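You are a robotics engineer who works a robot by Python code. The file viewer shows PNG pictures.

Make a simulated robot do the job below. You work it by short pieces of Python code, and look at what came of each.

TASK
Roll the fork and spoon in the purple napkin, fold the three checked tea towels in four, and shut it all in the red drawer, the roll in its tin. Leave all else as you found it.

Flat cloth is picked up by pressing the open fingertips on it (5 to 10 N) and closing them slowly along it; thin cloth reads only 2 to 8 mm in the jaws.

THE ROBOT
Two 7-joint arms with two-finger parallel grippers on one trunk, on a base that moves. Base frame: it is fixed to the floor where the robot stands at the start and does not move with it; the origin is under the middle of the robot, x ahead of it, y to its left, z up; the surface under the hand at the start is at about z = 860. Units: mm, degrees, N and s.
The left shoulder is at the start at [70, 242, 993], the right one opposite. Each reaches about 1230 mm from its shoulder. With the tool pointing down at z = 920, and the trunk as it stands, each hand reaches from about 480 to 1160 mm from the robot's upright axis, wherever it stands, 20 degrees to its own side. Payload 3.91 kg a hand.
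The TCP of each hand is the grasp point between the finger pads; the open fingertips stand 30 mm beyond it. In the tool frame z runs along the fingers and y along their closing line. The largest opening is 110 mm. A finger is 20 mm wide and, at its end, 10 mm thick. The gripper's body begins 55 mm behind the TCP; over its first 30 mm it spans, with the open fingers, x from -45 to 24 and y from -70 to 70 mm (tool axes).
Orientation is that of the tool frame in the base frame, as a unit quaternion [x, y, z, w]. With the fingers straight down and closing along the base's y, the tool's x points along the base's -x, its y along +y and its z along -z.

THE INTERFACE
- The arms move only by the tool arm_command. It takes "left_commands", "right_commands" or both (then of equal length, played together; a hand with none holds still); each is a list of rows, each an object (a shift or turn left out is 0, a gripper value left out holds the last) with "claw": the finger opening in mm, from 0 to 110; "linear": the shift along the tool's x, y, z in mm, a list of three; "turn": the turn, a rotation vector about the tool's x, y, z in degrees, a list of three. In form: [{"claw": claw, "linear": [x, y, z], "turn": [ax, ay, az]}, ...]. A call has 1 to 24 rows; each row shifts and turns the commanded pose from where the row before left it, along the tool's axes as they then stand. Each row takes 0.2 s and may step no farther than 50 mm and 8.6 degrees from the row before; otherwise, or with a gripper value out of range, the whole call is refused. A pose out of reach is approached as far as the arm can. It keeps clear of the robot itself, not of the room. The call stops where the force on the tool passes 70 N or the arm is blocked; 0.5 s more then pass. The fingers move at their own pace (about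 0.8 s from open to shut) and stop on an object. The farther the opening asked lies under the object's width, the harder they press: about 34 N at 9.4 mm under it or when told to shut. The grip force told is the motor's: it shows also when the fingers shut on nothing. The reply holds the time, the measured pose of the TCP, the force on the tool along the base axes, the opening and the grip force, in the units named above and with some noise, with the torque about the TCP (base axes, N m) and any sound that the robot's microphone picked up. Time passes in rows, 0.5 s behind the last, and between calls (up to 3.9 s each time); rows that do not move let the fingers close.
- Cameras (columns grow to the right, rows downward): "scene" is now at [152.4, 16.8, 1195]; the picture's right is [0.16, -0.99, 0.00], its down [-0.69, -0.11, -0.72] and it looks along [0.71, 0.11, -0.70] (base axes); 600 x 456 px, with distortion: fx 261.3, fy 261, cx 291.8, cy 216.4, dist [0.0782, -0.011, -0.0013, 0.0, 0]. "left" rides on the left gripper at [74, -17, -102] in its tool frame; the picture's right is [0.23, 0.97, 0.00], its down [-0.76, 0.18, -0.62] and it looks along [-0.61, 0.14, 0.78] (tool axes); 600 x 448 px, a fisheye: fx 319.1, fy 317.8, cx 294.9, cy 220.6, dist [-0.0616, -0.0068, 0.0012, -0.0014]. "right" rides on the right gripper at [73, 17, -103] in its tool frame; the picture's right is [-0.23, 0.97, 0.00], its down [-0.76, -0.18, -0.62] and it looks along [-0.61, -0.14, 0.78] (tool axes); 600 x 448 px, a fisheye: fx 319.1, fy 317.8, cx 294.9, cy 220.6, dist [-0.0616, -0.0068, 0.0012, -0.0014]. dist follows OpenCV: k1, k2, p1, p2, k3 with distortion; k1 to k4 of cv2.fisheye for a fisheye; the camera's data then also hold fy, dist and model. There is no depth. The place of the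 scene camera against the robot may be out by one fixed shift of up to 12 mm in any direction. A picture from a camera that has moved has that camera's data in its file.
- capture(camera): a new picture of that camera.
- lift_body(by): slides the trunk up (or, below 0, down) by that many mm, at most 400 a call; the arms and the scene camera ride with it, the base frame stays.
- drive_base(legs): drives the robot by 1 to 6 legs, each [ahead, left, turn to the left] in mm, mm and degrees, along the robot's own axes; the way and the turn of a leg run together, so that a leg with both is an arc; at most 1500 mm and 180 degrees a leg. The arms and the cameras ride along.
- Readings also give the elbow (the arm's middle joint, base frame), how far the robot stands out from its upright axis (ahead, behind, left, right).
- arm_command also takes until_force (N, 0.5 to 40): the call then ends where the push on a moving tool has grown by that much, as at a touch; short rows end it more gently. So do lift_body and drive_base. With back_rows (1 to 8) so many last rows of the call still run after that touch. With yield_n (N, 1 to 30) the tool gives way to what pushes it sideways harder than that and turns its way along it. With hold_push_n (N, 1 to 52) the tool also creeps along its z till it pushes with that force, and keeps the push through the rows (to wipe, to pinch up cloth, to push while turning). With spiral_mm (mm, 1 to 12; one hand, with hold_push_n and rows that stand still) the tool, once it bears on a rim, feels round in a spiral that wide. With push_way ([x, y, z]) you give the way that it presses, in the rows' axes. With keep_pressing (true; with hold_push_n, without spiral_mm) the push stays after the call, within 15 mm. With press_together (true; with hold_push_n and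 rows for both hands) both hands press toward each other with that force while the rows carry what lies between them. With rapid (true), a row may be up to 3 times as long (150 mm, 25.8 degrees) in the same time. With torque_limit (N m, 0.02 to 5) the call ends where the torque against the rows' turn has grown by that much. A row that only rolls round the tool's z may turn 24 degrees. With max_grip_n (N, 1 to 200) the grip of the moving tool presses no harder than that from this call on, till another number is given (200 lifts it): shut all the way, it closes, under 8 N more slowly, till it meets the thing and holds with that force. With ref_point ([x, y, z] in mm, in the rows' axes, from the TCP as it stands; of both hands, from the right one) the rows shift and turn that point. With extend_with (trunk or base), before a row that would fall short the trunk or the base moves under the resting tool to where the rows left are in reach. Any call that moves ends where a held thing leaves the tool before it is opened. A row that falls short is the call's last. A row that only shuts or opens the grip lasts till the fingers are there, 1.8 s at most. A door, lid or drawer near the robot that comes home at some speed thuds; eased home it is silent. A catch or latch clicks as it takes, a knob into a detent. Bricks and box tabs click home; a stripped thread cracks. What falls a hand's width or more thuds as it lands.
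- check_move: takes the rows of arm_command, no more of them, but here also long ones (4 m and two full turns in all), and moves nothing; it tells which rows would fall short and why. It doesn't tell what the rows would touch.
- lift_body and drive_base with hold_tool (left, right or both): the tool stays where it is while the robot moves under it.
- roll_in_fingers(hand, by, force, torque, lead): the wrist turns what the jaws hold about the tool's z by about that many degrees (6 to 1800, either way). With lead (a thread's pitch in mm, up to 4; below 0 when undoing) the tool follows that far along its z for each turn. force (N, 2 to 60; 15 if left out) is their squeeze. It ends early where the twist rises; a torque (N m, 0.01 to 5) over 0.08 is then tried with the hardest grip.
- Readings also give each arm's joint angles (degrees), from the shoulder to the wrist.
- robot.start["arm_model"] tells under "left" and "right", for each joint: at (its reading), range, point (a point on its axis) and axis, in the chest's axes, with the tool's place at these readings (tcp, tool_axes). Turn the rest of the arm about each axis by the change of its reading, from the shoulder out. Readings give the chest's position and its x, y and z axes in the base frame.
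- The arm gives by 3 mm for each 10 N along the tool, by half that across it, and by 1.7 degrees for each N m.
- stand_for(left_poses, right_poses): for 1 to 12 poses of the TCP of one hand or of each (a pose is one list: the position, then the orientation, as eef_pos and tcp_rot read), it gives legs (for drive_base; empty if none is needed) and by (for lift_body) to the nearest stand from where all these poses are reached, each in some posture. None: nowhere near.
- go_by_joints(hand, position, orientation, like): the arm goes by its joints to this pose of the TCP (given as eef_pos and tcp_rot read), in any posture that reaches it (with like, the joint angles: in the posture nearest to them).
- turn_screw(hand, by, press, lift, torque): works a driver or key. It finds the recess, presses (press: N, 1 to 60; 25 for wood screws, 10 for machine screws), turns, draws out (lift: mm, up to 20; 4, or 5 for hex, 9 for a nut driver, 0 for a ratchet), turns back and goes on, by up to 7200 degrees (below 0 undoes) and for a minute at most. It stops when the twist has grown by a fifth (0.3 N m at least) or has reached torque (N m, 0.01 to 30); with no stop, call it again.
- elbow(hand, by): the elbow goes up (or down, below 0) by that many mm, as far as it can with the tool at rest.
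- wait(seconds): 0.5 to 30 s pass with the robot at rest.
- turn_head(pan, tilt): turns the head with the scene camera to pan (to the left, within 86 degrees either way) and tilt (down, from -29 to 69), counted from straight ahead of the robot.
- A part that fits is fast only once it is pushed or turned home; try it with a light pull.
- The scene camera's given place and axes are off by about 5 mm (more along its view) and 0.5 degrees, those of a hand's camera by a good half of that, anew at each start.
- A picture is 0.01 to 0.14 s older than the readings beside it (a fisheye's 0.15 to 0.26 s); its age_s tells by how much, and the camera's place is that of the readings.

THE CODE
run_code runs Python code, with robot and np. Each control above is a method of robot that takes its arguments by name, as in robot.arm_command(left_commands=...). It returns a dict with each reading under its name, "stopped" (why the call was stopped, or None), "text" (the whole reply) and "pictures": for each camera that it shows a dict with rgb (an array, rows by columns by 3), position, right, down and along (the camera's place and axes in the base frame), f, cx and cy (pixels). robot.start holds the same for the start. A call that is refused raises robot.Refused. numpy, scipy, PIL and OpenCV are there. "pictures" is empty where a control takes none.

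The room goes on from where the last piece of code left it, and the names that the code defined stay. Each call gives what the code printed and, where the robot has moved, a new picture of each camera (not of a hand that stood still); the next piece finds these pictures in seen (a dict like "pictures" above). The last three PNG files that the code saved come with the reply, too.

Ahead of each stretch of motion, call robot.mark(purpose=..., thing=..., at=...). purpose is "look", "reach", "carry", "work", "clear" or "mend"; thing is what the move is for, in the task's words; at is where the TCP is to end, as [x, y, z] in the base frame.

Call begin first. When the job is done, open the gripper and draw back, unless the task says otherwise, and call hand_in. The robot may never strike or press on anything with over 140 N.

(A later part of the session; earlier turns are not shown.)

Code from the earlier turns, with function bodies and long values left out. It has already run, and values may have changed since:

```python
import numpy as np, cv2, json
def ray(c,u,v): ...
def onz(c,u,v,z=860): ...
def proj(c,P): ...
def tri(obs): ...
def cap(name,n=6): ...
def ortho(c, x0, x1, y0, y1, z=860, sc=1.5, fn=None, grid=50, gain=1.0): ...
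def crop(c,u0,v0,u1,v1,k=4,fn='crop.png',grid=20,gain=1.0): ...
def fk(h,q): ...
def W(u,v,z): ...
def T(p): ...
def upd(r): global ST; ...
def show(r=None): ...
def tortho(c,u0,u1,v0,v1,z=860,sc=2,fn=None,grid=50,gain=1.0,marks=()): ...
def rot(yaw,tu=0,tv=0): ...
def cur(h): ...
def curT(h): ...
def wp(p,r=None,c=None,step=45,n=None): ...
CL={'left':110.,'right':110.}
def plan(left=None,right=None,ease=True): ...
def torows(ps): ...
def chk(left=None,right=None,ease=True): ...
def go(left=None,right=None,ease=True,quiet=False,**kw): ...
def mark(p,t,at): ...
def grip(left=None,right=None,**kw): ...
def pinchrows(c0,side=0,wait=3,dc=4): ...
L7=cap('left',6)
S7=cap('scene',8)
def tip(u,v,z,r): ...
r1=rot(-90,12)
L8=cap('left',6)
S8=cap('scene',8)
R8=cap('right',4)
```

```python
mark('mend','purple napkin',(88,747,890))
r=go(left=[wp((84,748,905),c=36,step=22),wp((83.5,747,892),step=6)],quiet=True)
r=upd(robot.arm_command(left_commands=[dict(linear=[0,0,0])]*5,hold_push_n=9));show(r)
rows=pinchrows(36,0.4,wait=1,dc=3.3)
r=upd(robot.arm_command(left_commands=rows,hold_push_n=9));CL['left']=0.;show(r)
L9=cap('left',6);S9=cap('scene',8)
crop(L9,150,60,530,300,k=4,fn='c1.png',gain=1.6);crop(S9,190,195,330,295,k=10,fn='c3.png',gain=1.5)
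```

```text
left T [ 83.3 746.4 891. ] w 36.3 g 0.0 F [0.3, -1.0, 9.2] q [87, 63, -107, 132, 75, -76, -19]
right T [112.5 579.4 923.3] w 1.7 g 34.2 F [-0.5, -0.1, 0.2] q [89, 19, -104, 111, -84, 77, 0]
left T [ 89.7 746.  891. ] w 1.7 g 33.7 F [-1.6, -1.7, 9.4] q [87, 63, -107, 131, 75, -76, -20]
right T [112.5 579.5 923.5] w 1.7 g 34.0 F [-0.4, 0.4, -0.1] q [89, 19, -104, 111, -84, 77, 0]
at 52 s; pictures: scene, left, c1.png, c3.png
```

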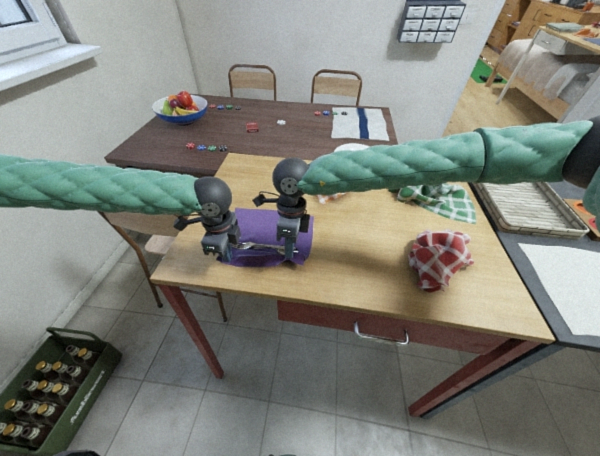

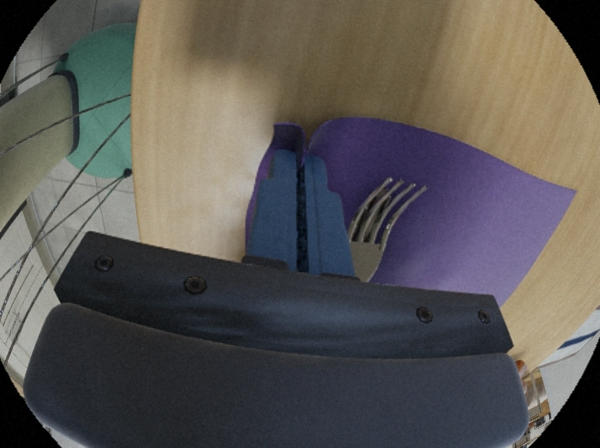

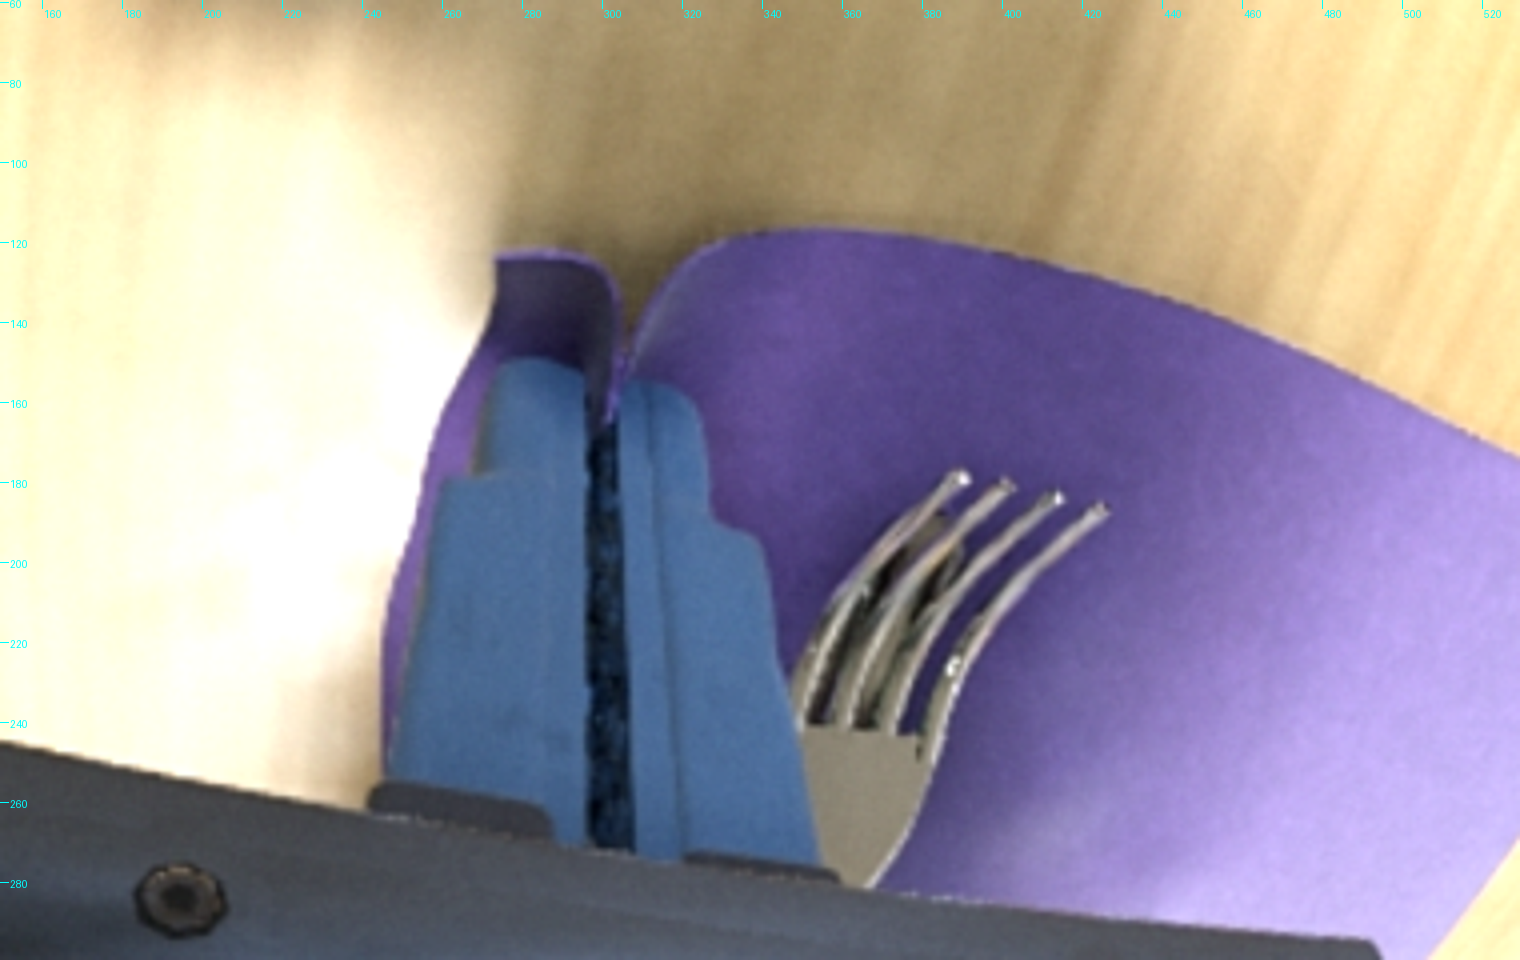

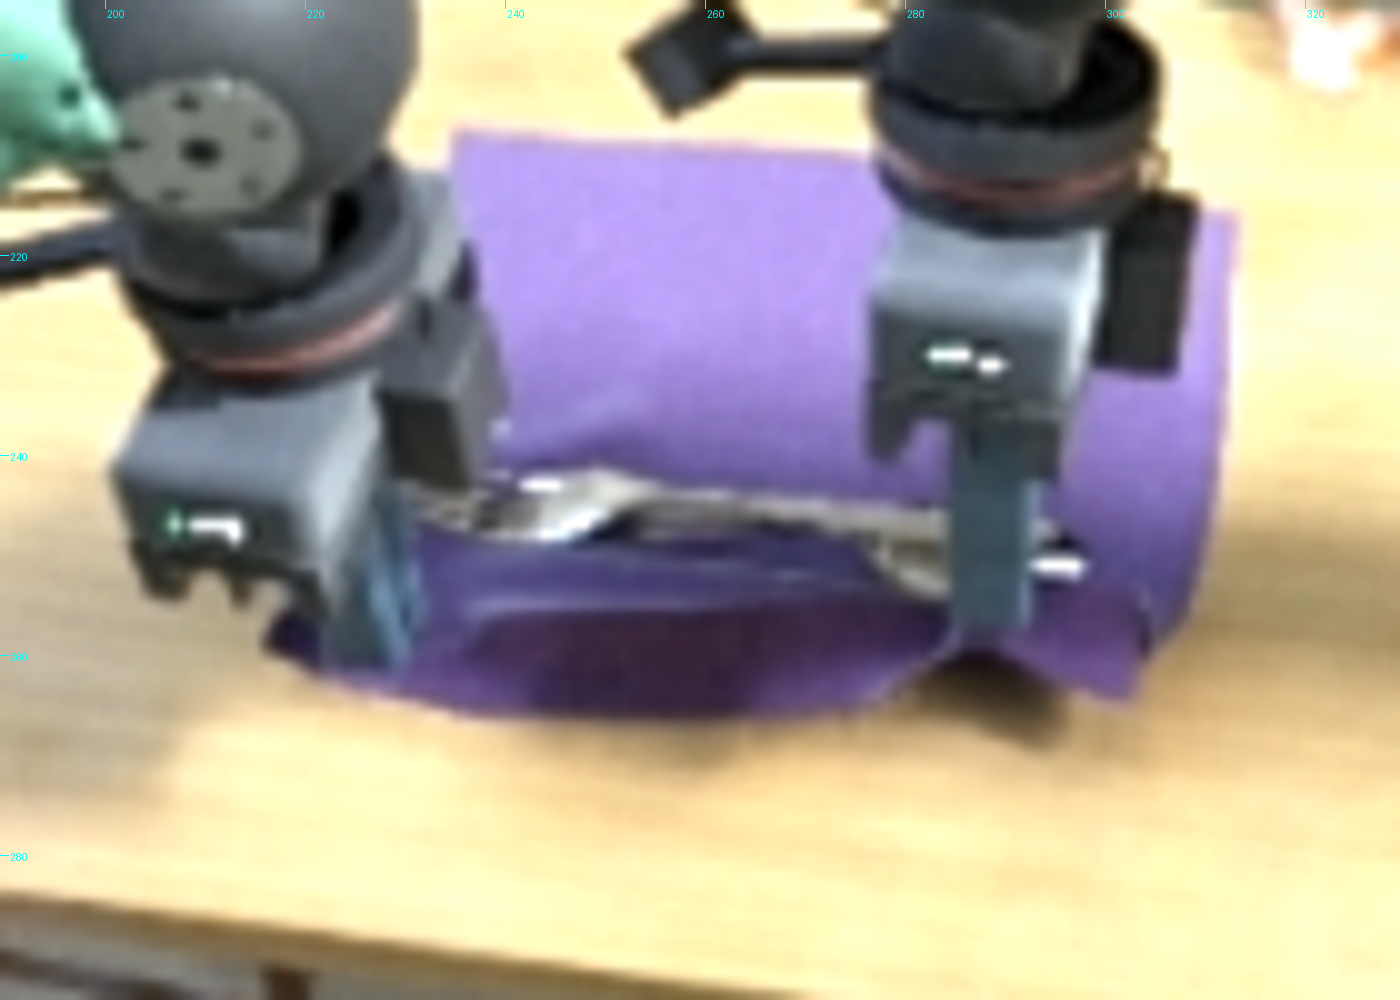

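```python
def tw(u,v,z,r,c=None,step=10,n=None): return wp(tip(u,v,z,r),r,c,step,n)
Lw=[tw(99,747,882,rot(-90,10)),tw(117,749,897,rot(-90,20)),tw(140,750,897,rot(-90,31)),tw(156,750,888,rot(-90,40))]
Rw=[tw(112,579,899,rot(-90,15)),tw(129,579,902,rot(-90,22)),tw(150,579,898,rot(-90,31)),tw(168,579,887,rot(-90,40))]
chk(Lw,Rw)
mark('work','purple napkin',tip(168,579,887,rot(-90,40)))
r=go(Lw,Rw)
L9=cap('left',6);S9=cap('scene',8);R9=cap('right',4)
crop(L9,130,0,510,300,k=4,fn='c1.png',gain=1.6);crop(S9,190,195,330,295,k=10,fn='c3.png',gain=1.5);crop(R9,130,0,480,300,k=4,fn='c2.png',gain=1.8)
```

```text
14 rows; every row is in reach
left T [175.7 750.5 908.2] w 1.9 g 34.5 F [0.3, -0.9, 0.2] q [87, 50, -105, 103, 115, -98, -38]
right T [187.4 579.4 909.7] w 1.7 g 34.1 F [-0.5, 0.9, 0.2] q [82, 16, -98, 89, -60, 92, -19]
at 55 s; pictures: scene, right, left, c1.png, c3.png, c2.png
```

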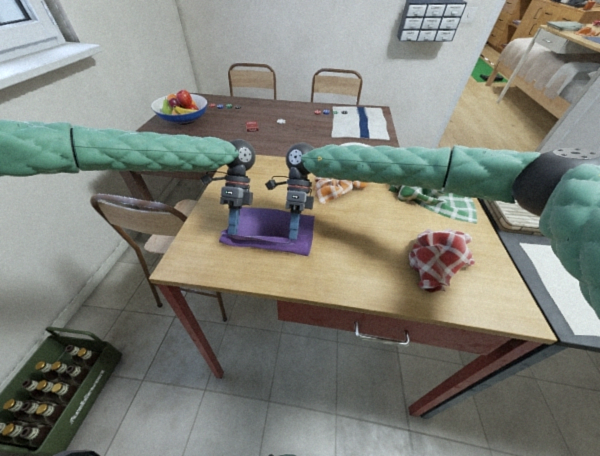

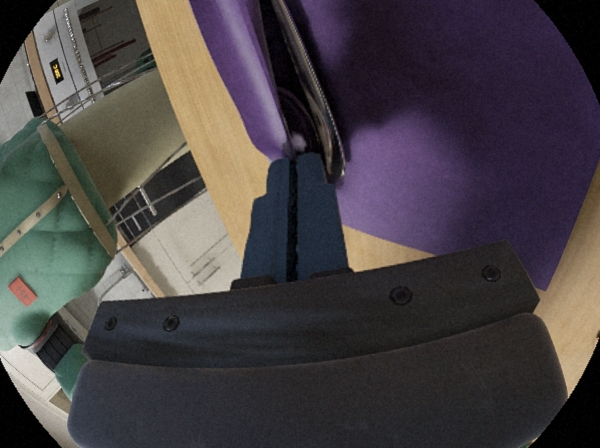

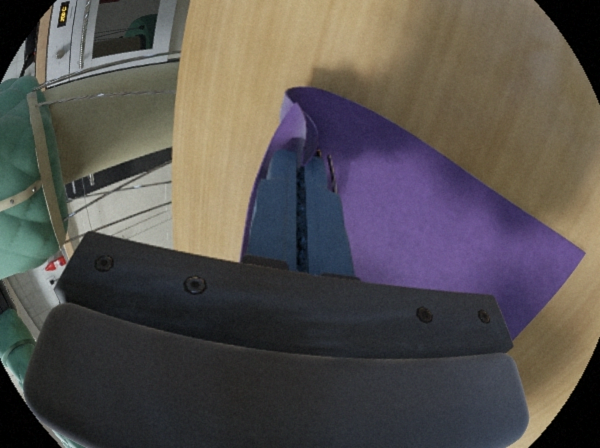

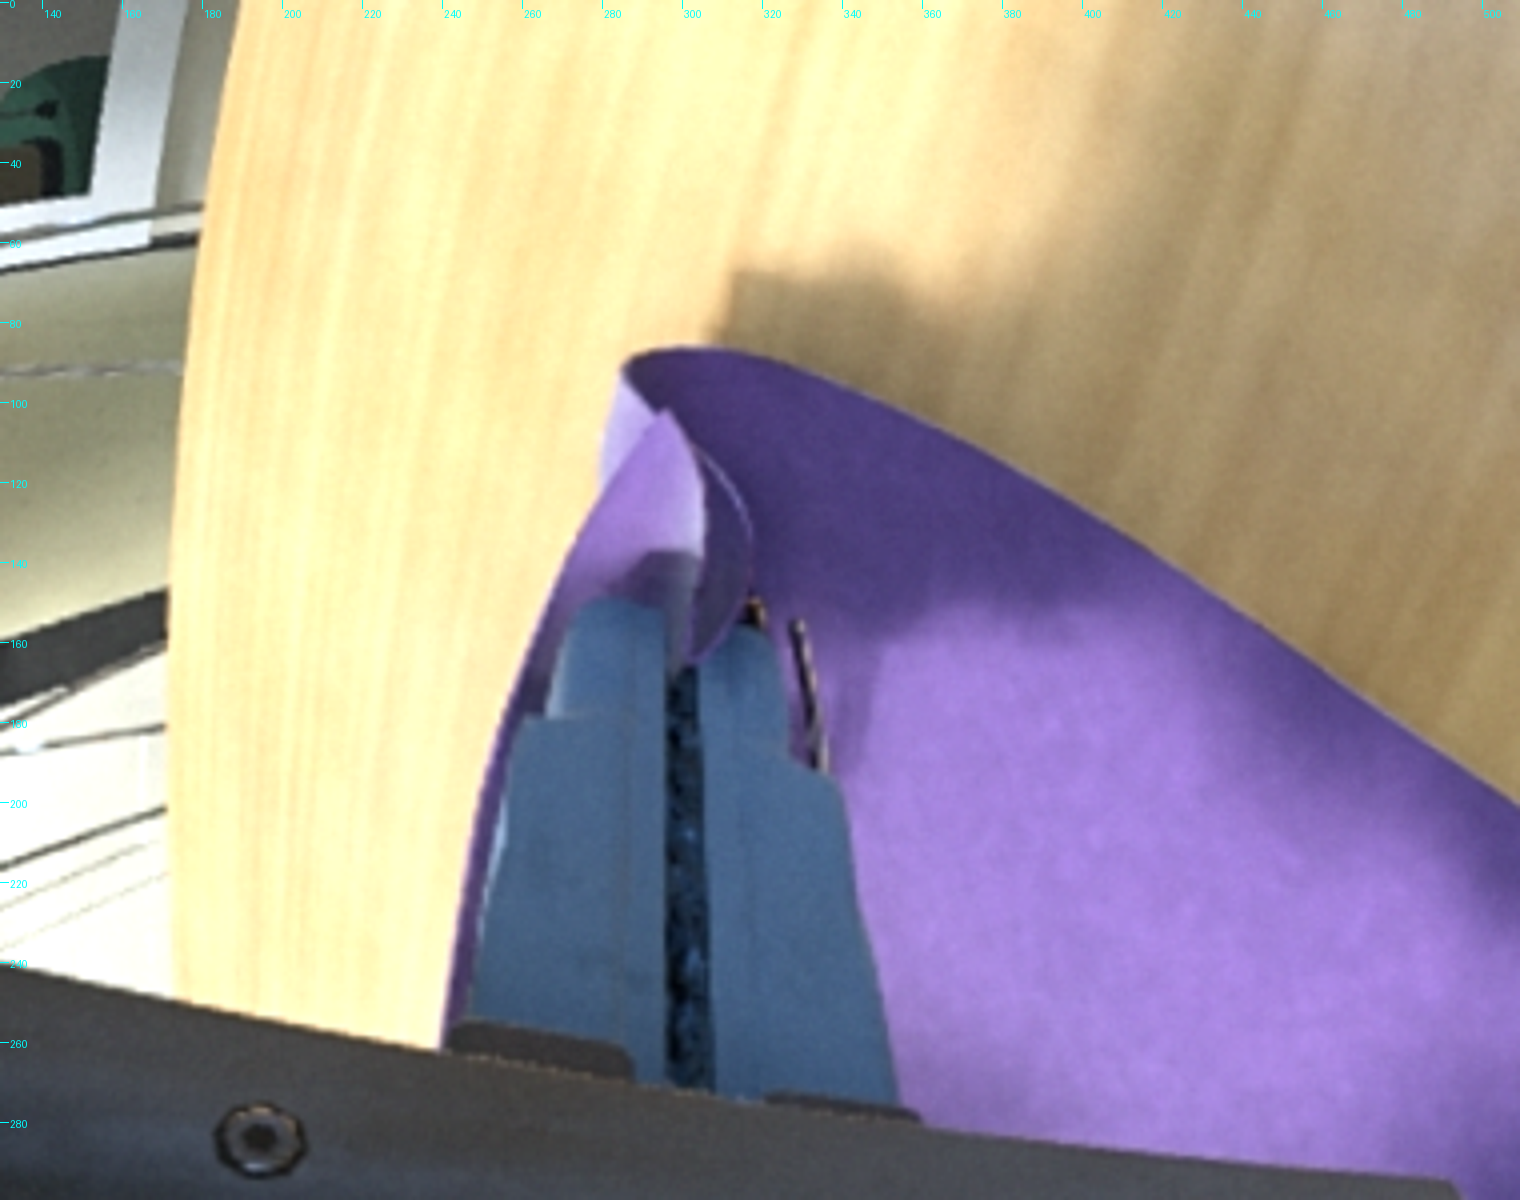

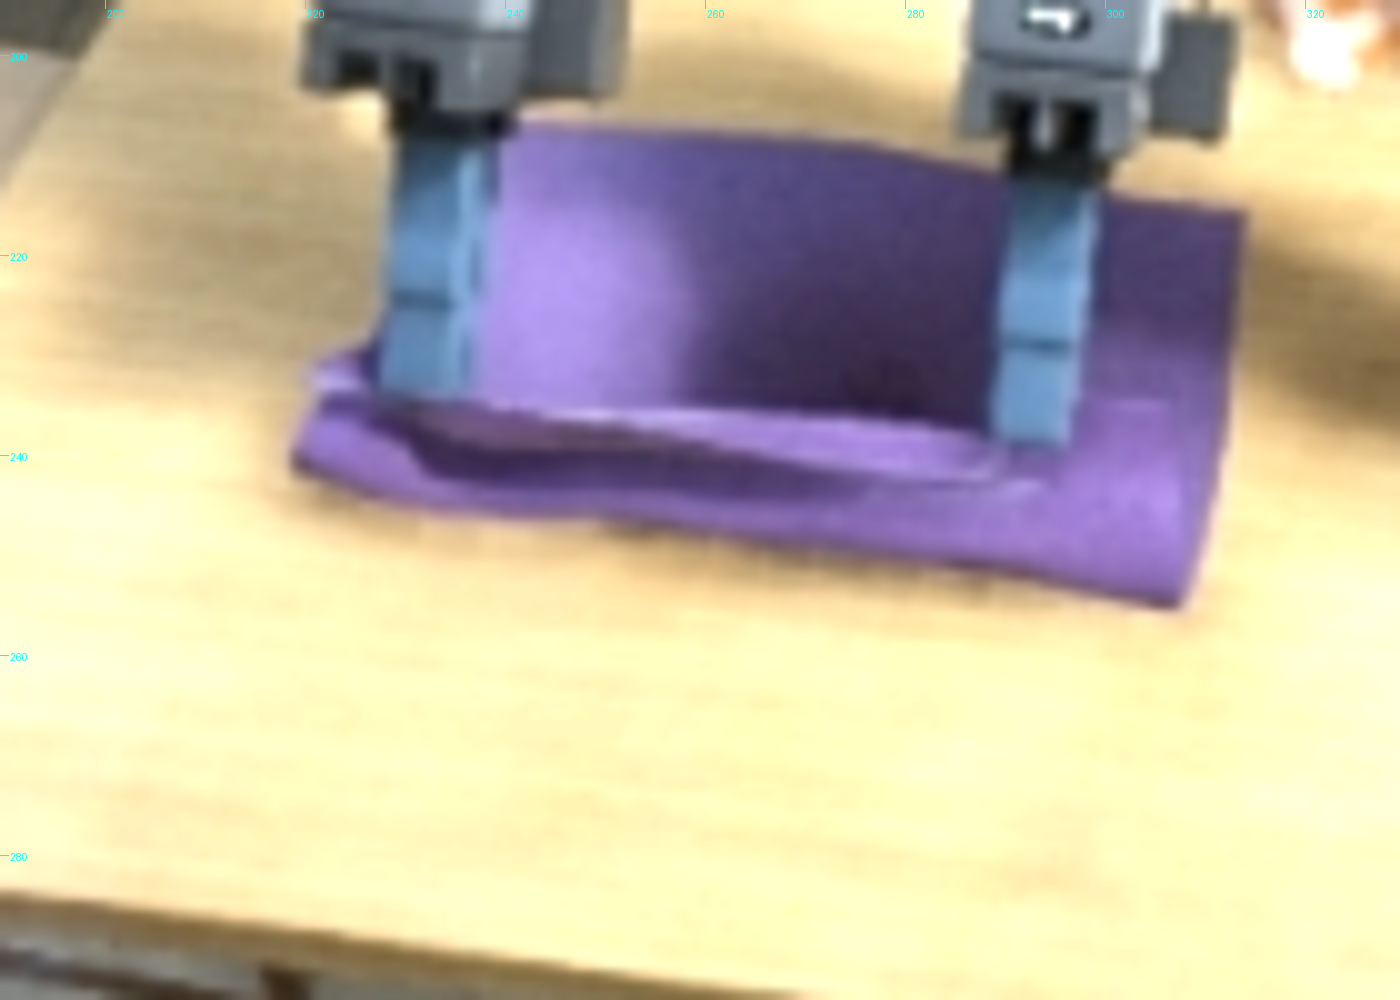

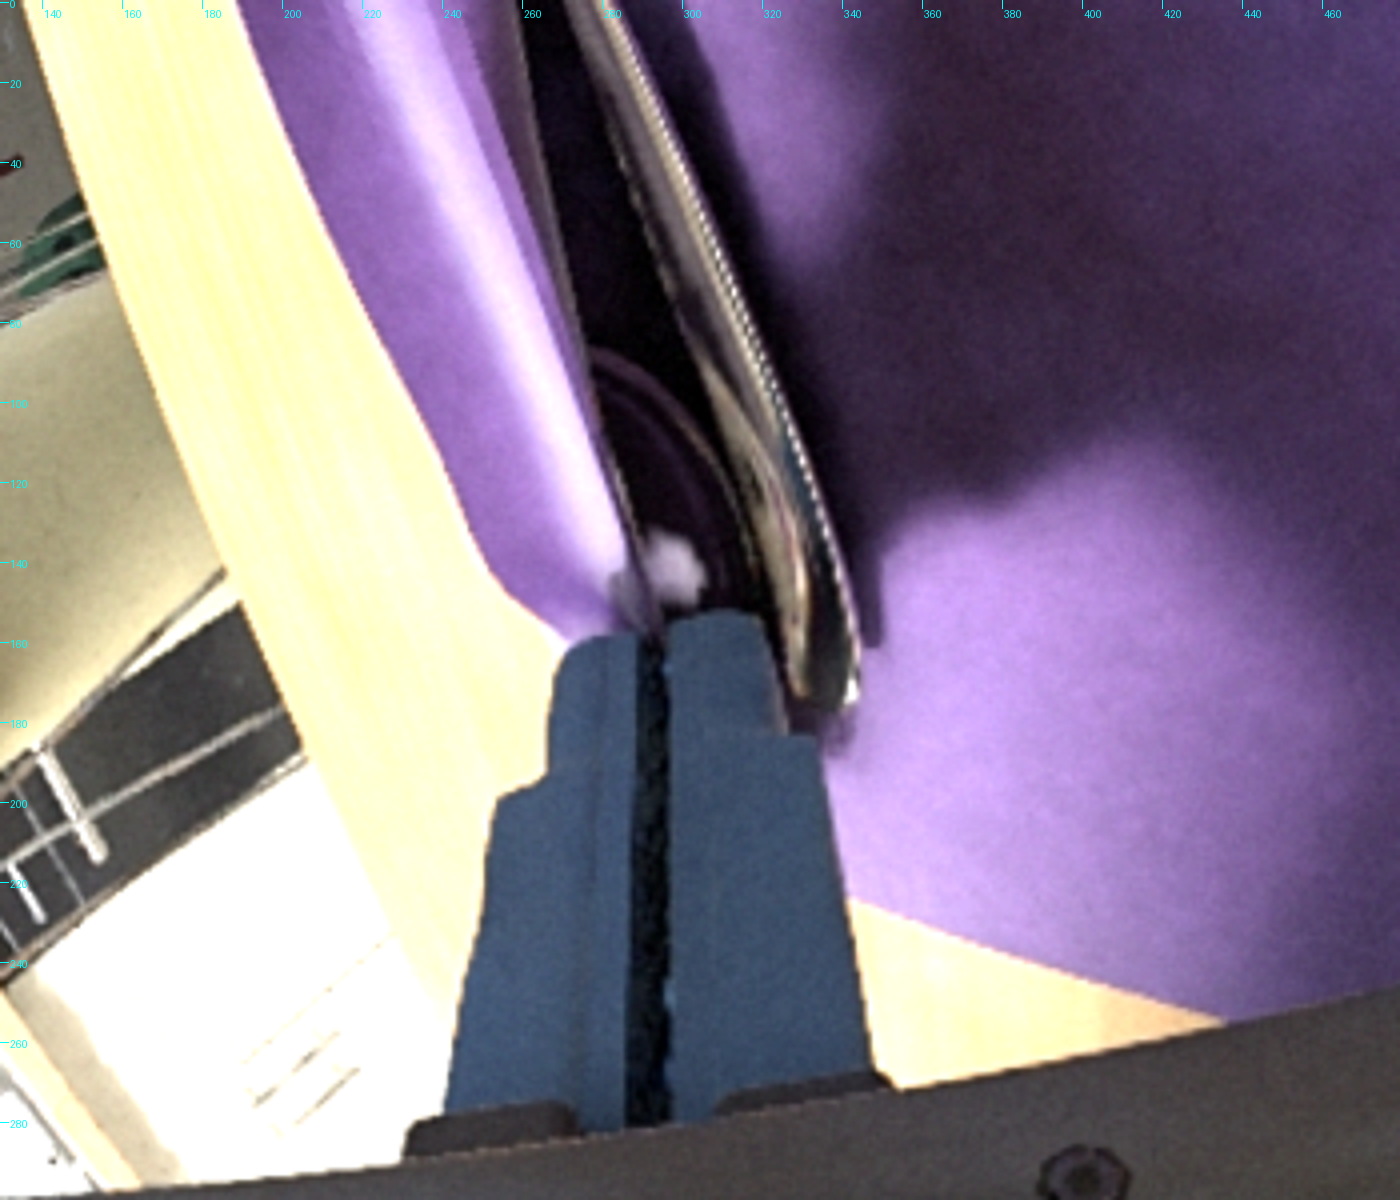

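```python
for z in (866,874,882):
    print(z,'fork handle',[T(onz(R9,*p,z=z)).round(0)[:2] for p in [(343,170),(286,0)]],'tine',T(onz(L9,329,155,z)).round(0)[:2])
print('far corners',T(onz(R9,547,290,861)).round(),T(onz(L9,586,253,861)).round(), 'bight',T(onz(L9,285,93,870)).round(),T(onz(R9,190,0,870)).round())
tortho(S9,40,330,490,820,z=862,fn='o1.png',sc=3,grid=20,gain=1.4)
```

```text
866 fork handle [array([181., 571.]), array([170., 661.])] tine [161. 757.]
874 fork handle [array([187., 577.]), array([177., 660.])] tine [165. 761.]
882 fork handle [array([193., 583.]), array([184., 660.])] tine [169. 765.]
far corners [301. 530. 861.] [299. 790. 861.] bight [128. 779. 870.] [103. 681. 870.]
at 55 s; pictures: o1.png
```

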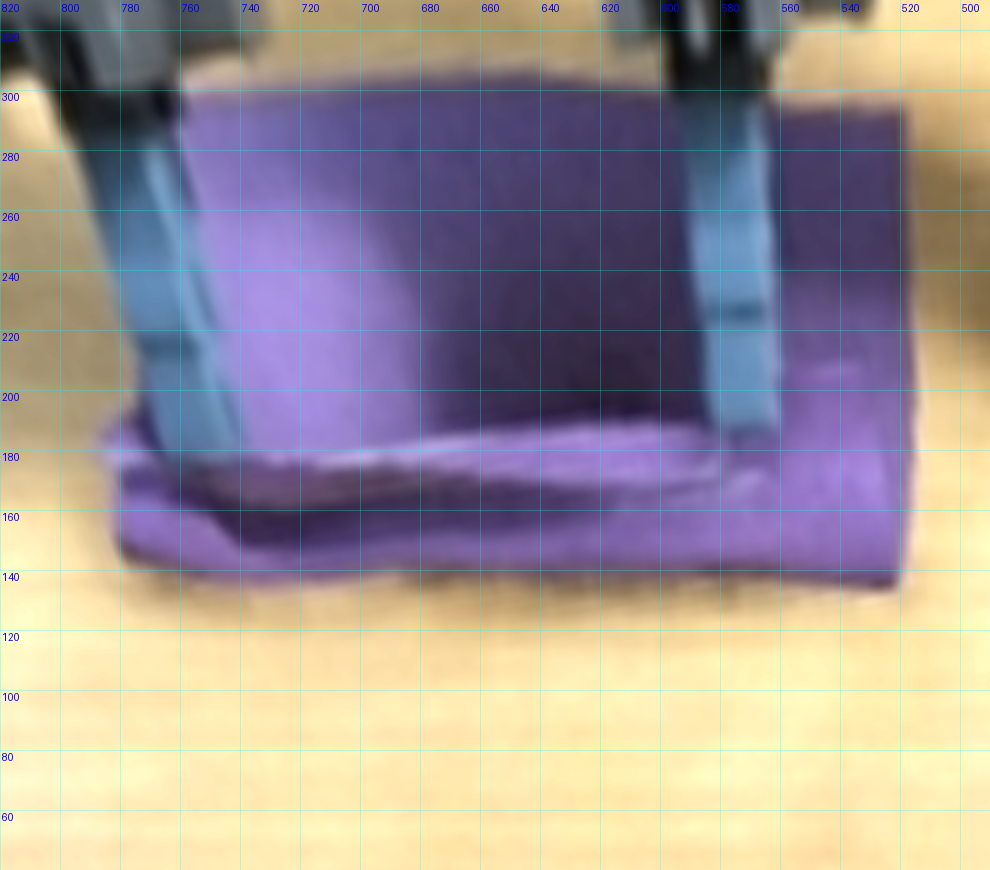

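```python
r40=rot(-90,40)
mark('work','purple napkin',tip(186,579,879,r40))
r=go([tw(164,750,885,r40,step=4)],[tw(186,579,880,r40,step=5)],quiet=True)
mark('clear','purple napkin',(240,579,965))
Lw=[tw(168,750,886,r40,16,n=3),tw(190,750,881,r40,20,step=8),tw(208,750,886,r40,step=10),wp((235,750,965),rot(-90,15),36,step=25)]
Rw=[tw(189,579,881,r40,16,n=3),tw(206,579,878,r40,20,step=8),tw(220,579,885,r40,step=10),wp((240,579,965),rot(-90,15),36,step=25)]
r=go(Lw,Rw,ease=False)
L9=cap('left',6);S9=cap('scene',8);R9=cap('right',4)
crop(L9,130,0,510,300,k=4,fn='c1.png',gain=1.6);crop(S9,190,195,330,295,k=10,fn='c3.png',gain=1.5);crop(R9,100,0,480,300,k=4,fn='c2.png',gain=1.8)
```

```text
left T [236.1 749.7 964. ] w 35.9 g 0.0 F [0.1, 0.0, -0.3] q [92, 52, -102, 107, 100, -89, -36]
right T [240.6 579.4 965.2] w 35.5 g 0.0 F [0.0, -0.1, 0.0] q [90, 18, -100, 95, -76, 84, -15]
at 60 s; pictures: scene, right, left, c1.png, c3.png, c2.png
```

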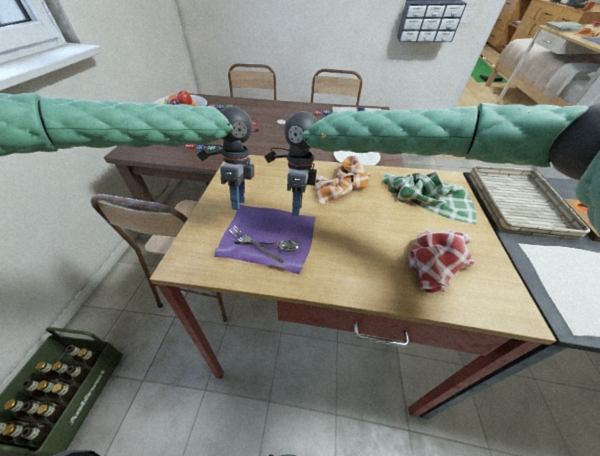

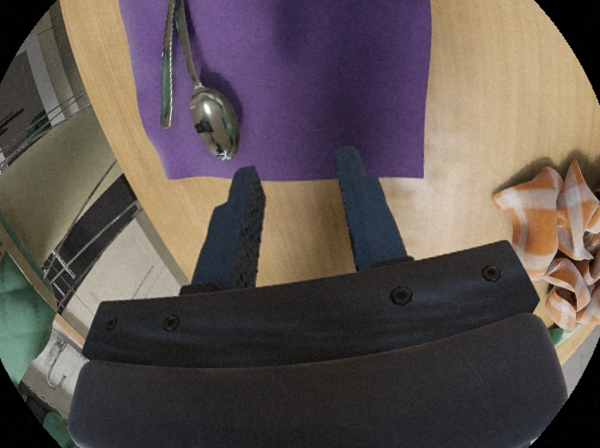

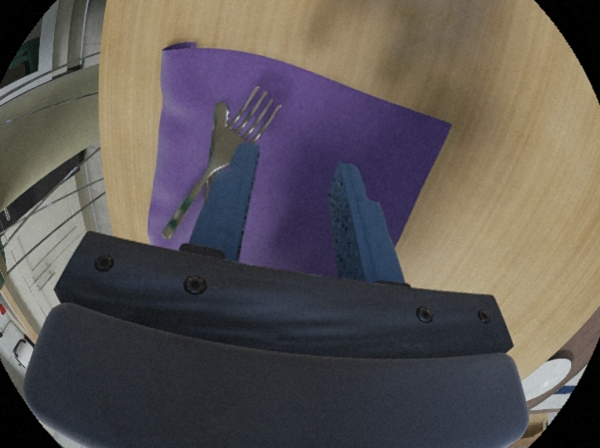

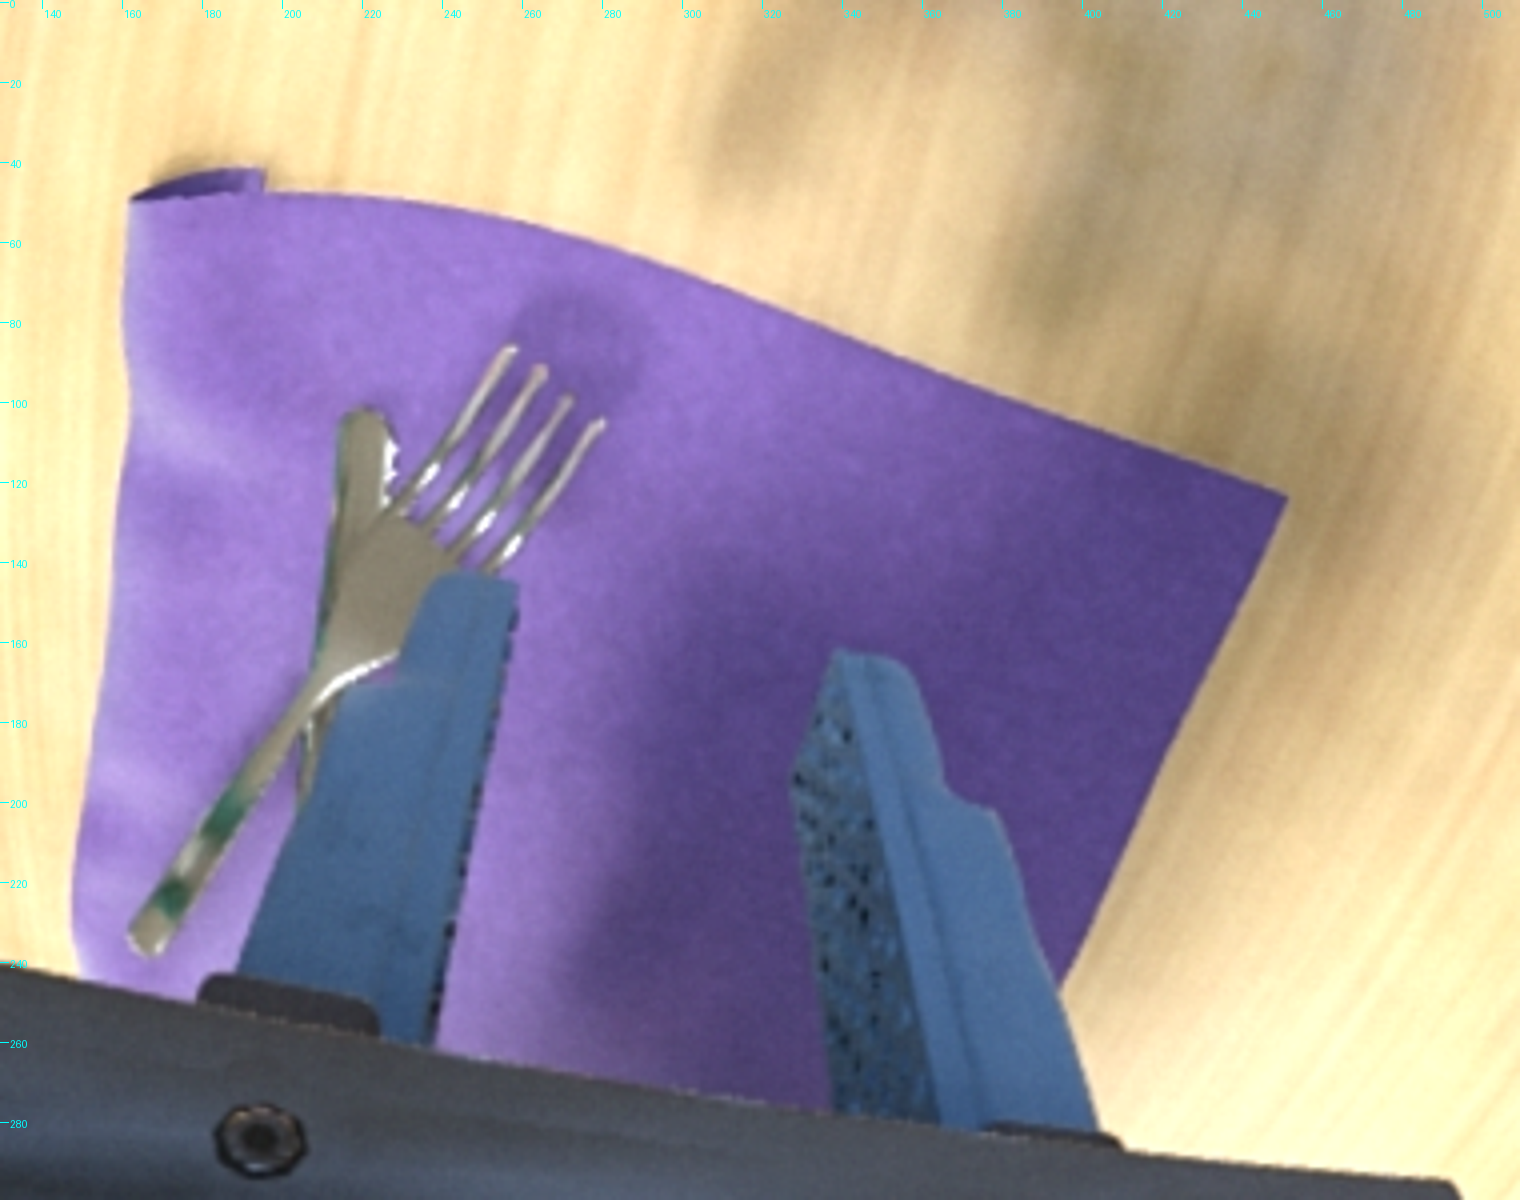

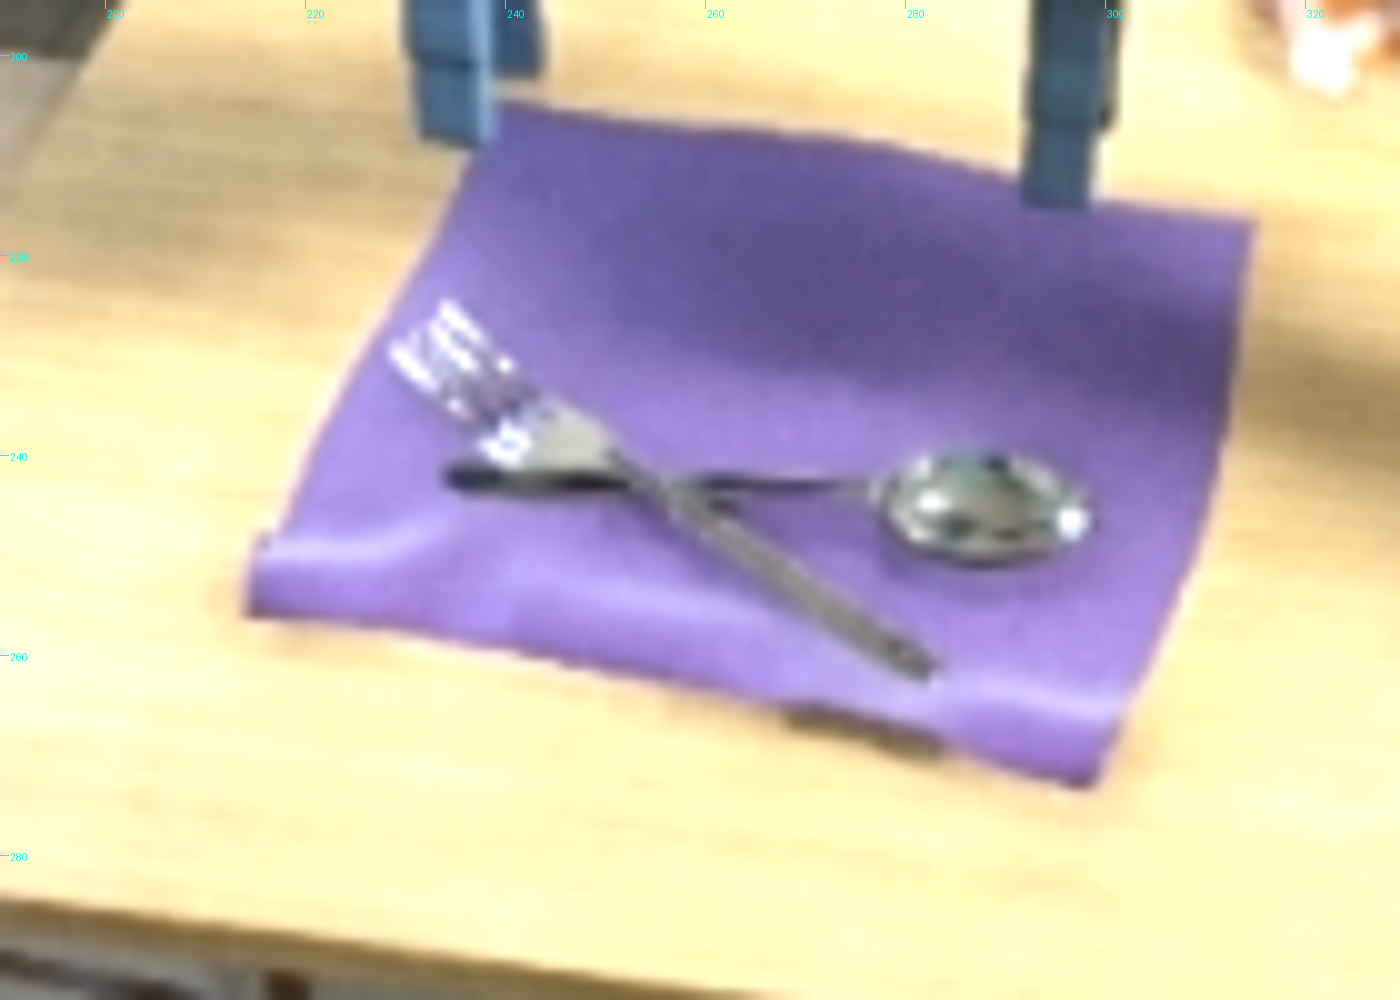

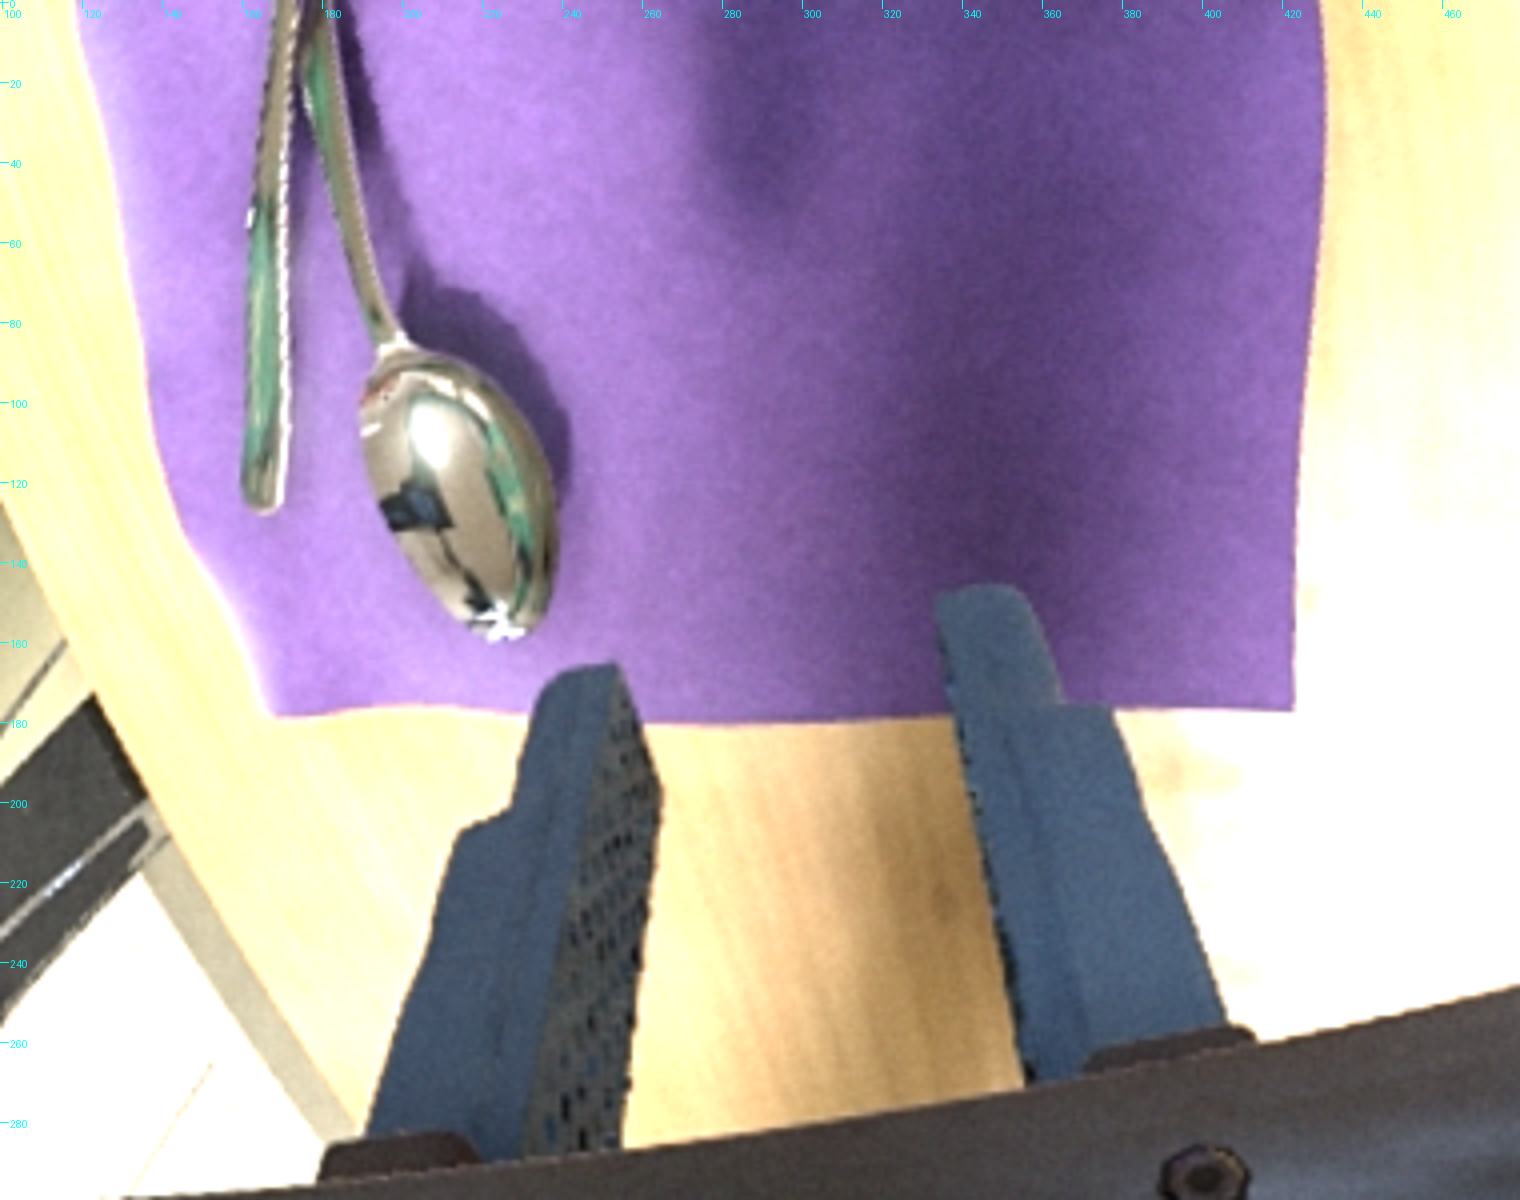

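```python
tortho(S9,40,330,490,820,z=862,fn='o1.png',sc=3,grid=20,gain=1.4)
tortho(L9,40,330,490,820,z=864,fn='o2.png',sc=3,grid=20,gain=1.4)
tortho(R9,40,330,490,820,z=864,fn='o3.png',sc=3,grid=20,gain=1.4)
def tt(obs): 
    p,e=tri(obs);return T(p).round(1),np.round(e,1)
print('fork handle end',tt([(L9,166,237),(R9,165,127)]))
print('far right corner',T(onz(R9,423,177,861)).round(1),'scene',T(onz(S9,315,216.5,861)).round(1))
print('far left corner',T(onz(L9,451,123,861)).round(1))
```

```text
fork handle end (array([102.9, 593. , 865.1]), array([0.1, 0.1]))
far right corner [299.3 526.5 861. ] scene [294.2 515.1 861. ]
far left corner [308.8 785.9 861. ]
at 60 s; pictures: o1.png, o2.png, o3.png
```

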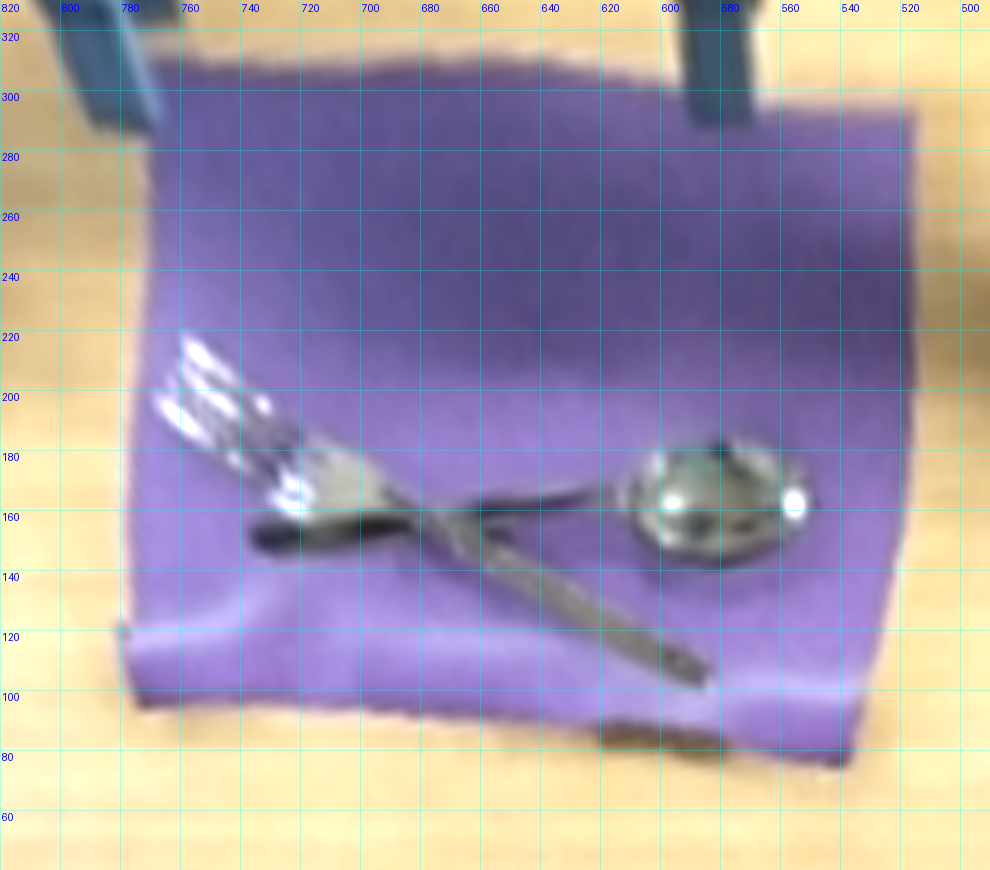

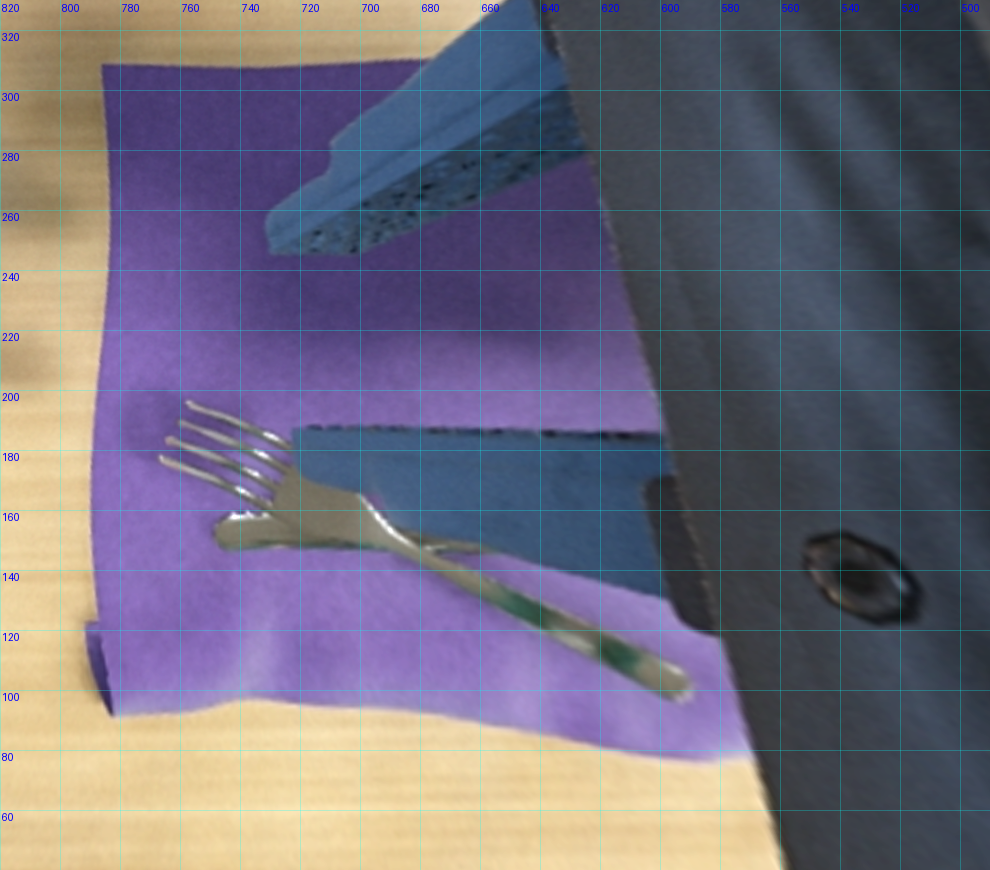

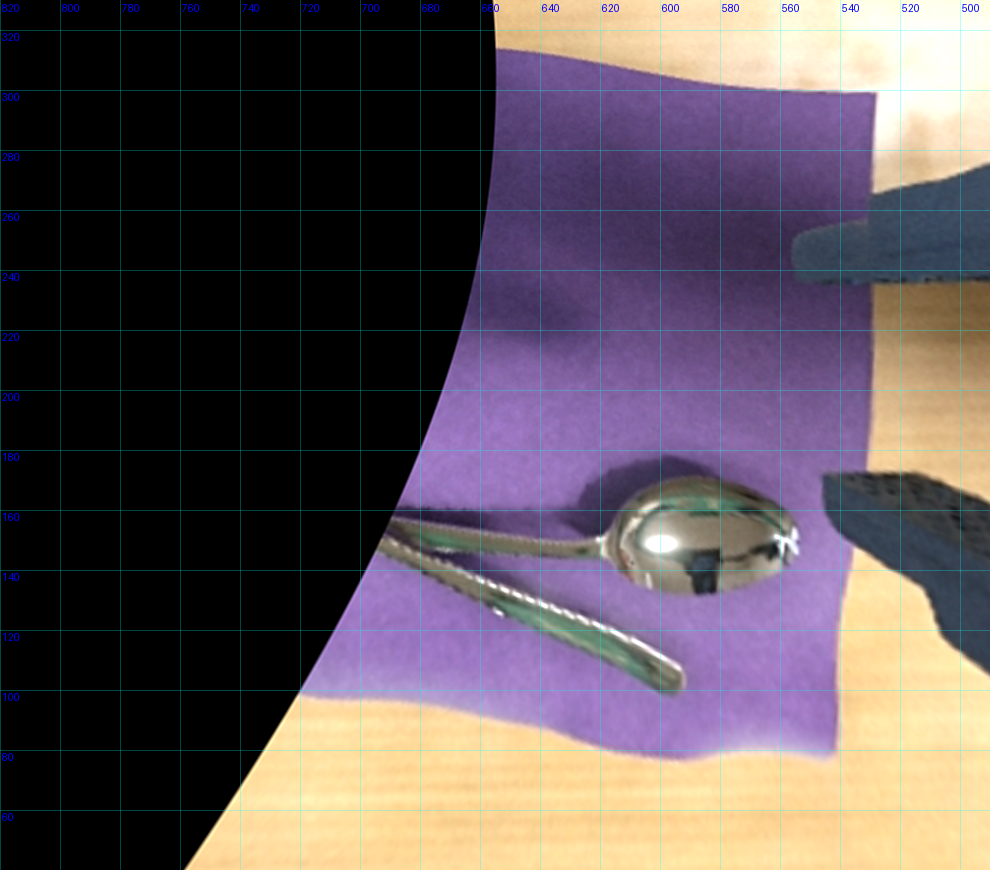

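```python
mark('mend','fork',(134,653,925))
Lw=[wp((275,820,965),rot(-90,5),30),wp((296,860,960),rot(-90))]
Rw=[wp((185,615,960),rot(-103,6),26),wp((134,653,925),rot(-117.4),20,step=25)]
chk(Lw,Rw)
r=go(Lw,Rw)
R9b=cap('right',4)
tortho(R9b,70,220,570,760,z=871,fn='o3.png',sc=5,grid=20,gain=1.4,marks=[(134,653)])
```

```text
7 rows; every row is in reach
left T [295.3 860.6 959.7] w 29.8 g 0.1 F [0.0, -0.1, -0.1] q [93, 60, -102, 104, 88, -80, -46]
right T [133.8 653.7 924.6] w 21.7 g 0.1 F [0.1, 0.0, 0.1] q [93, 11, -106, 108, -92, 74, 34]
at 62 s; pictures: scene, right, left, o3.png
```

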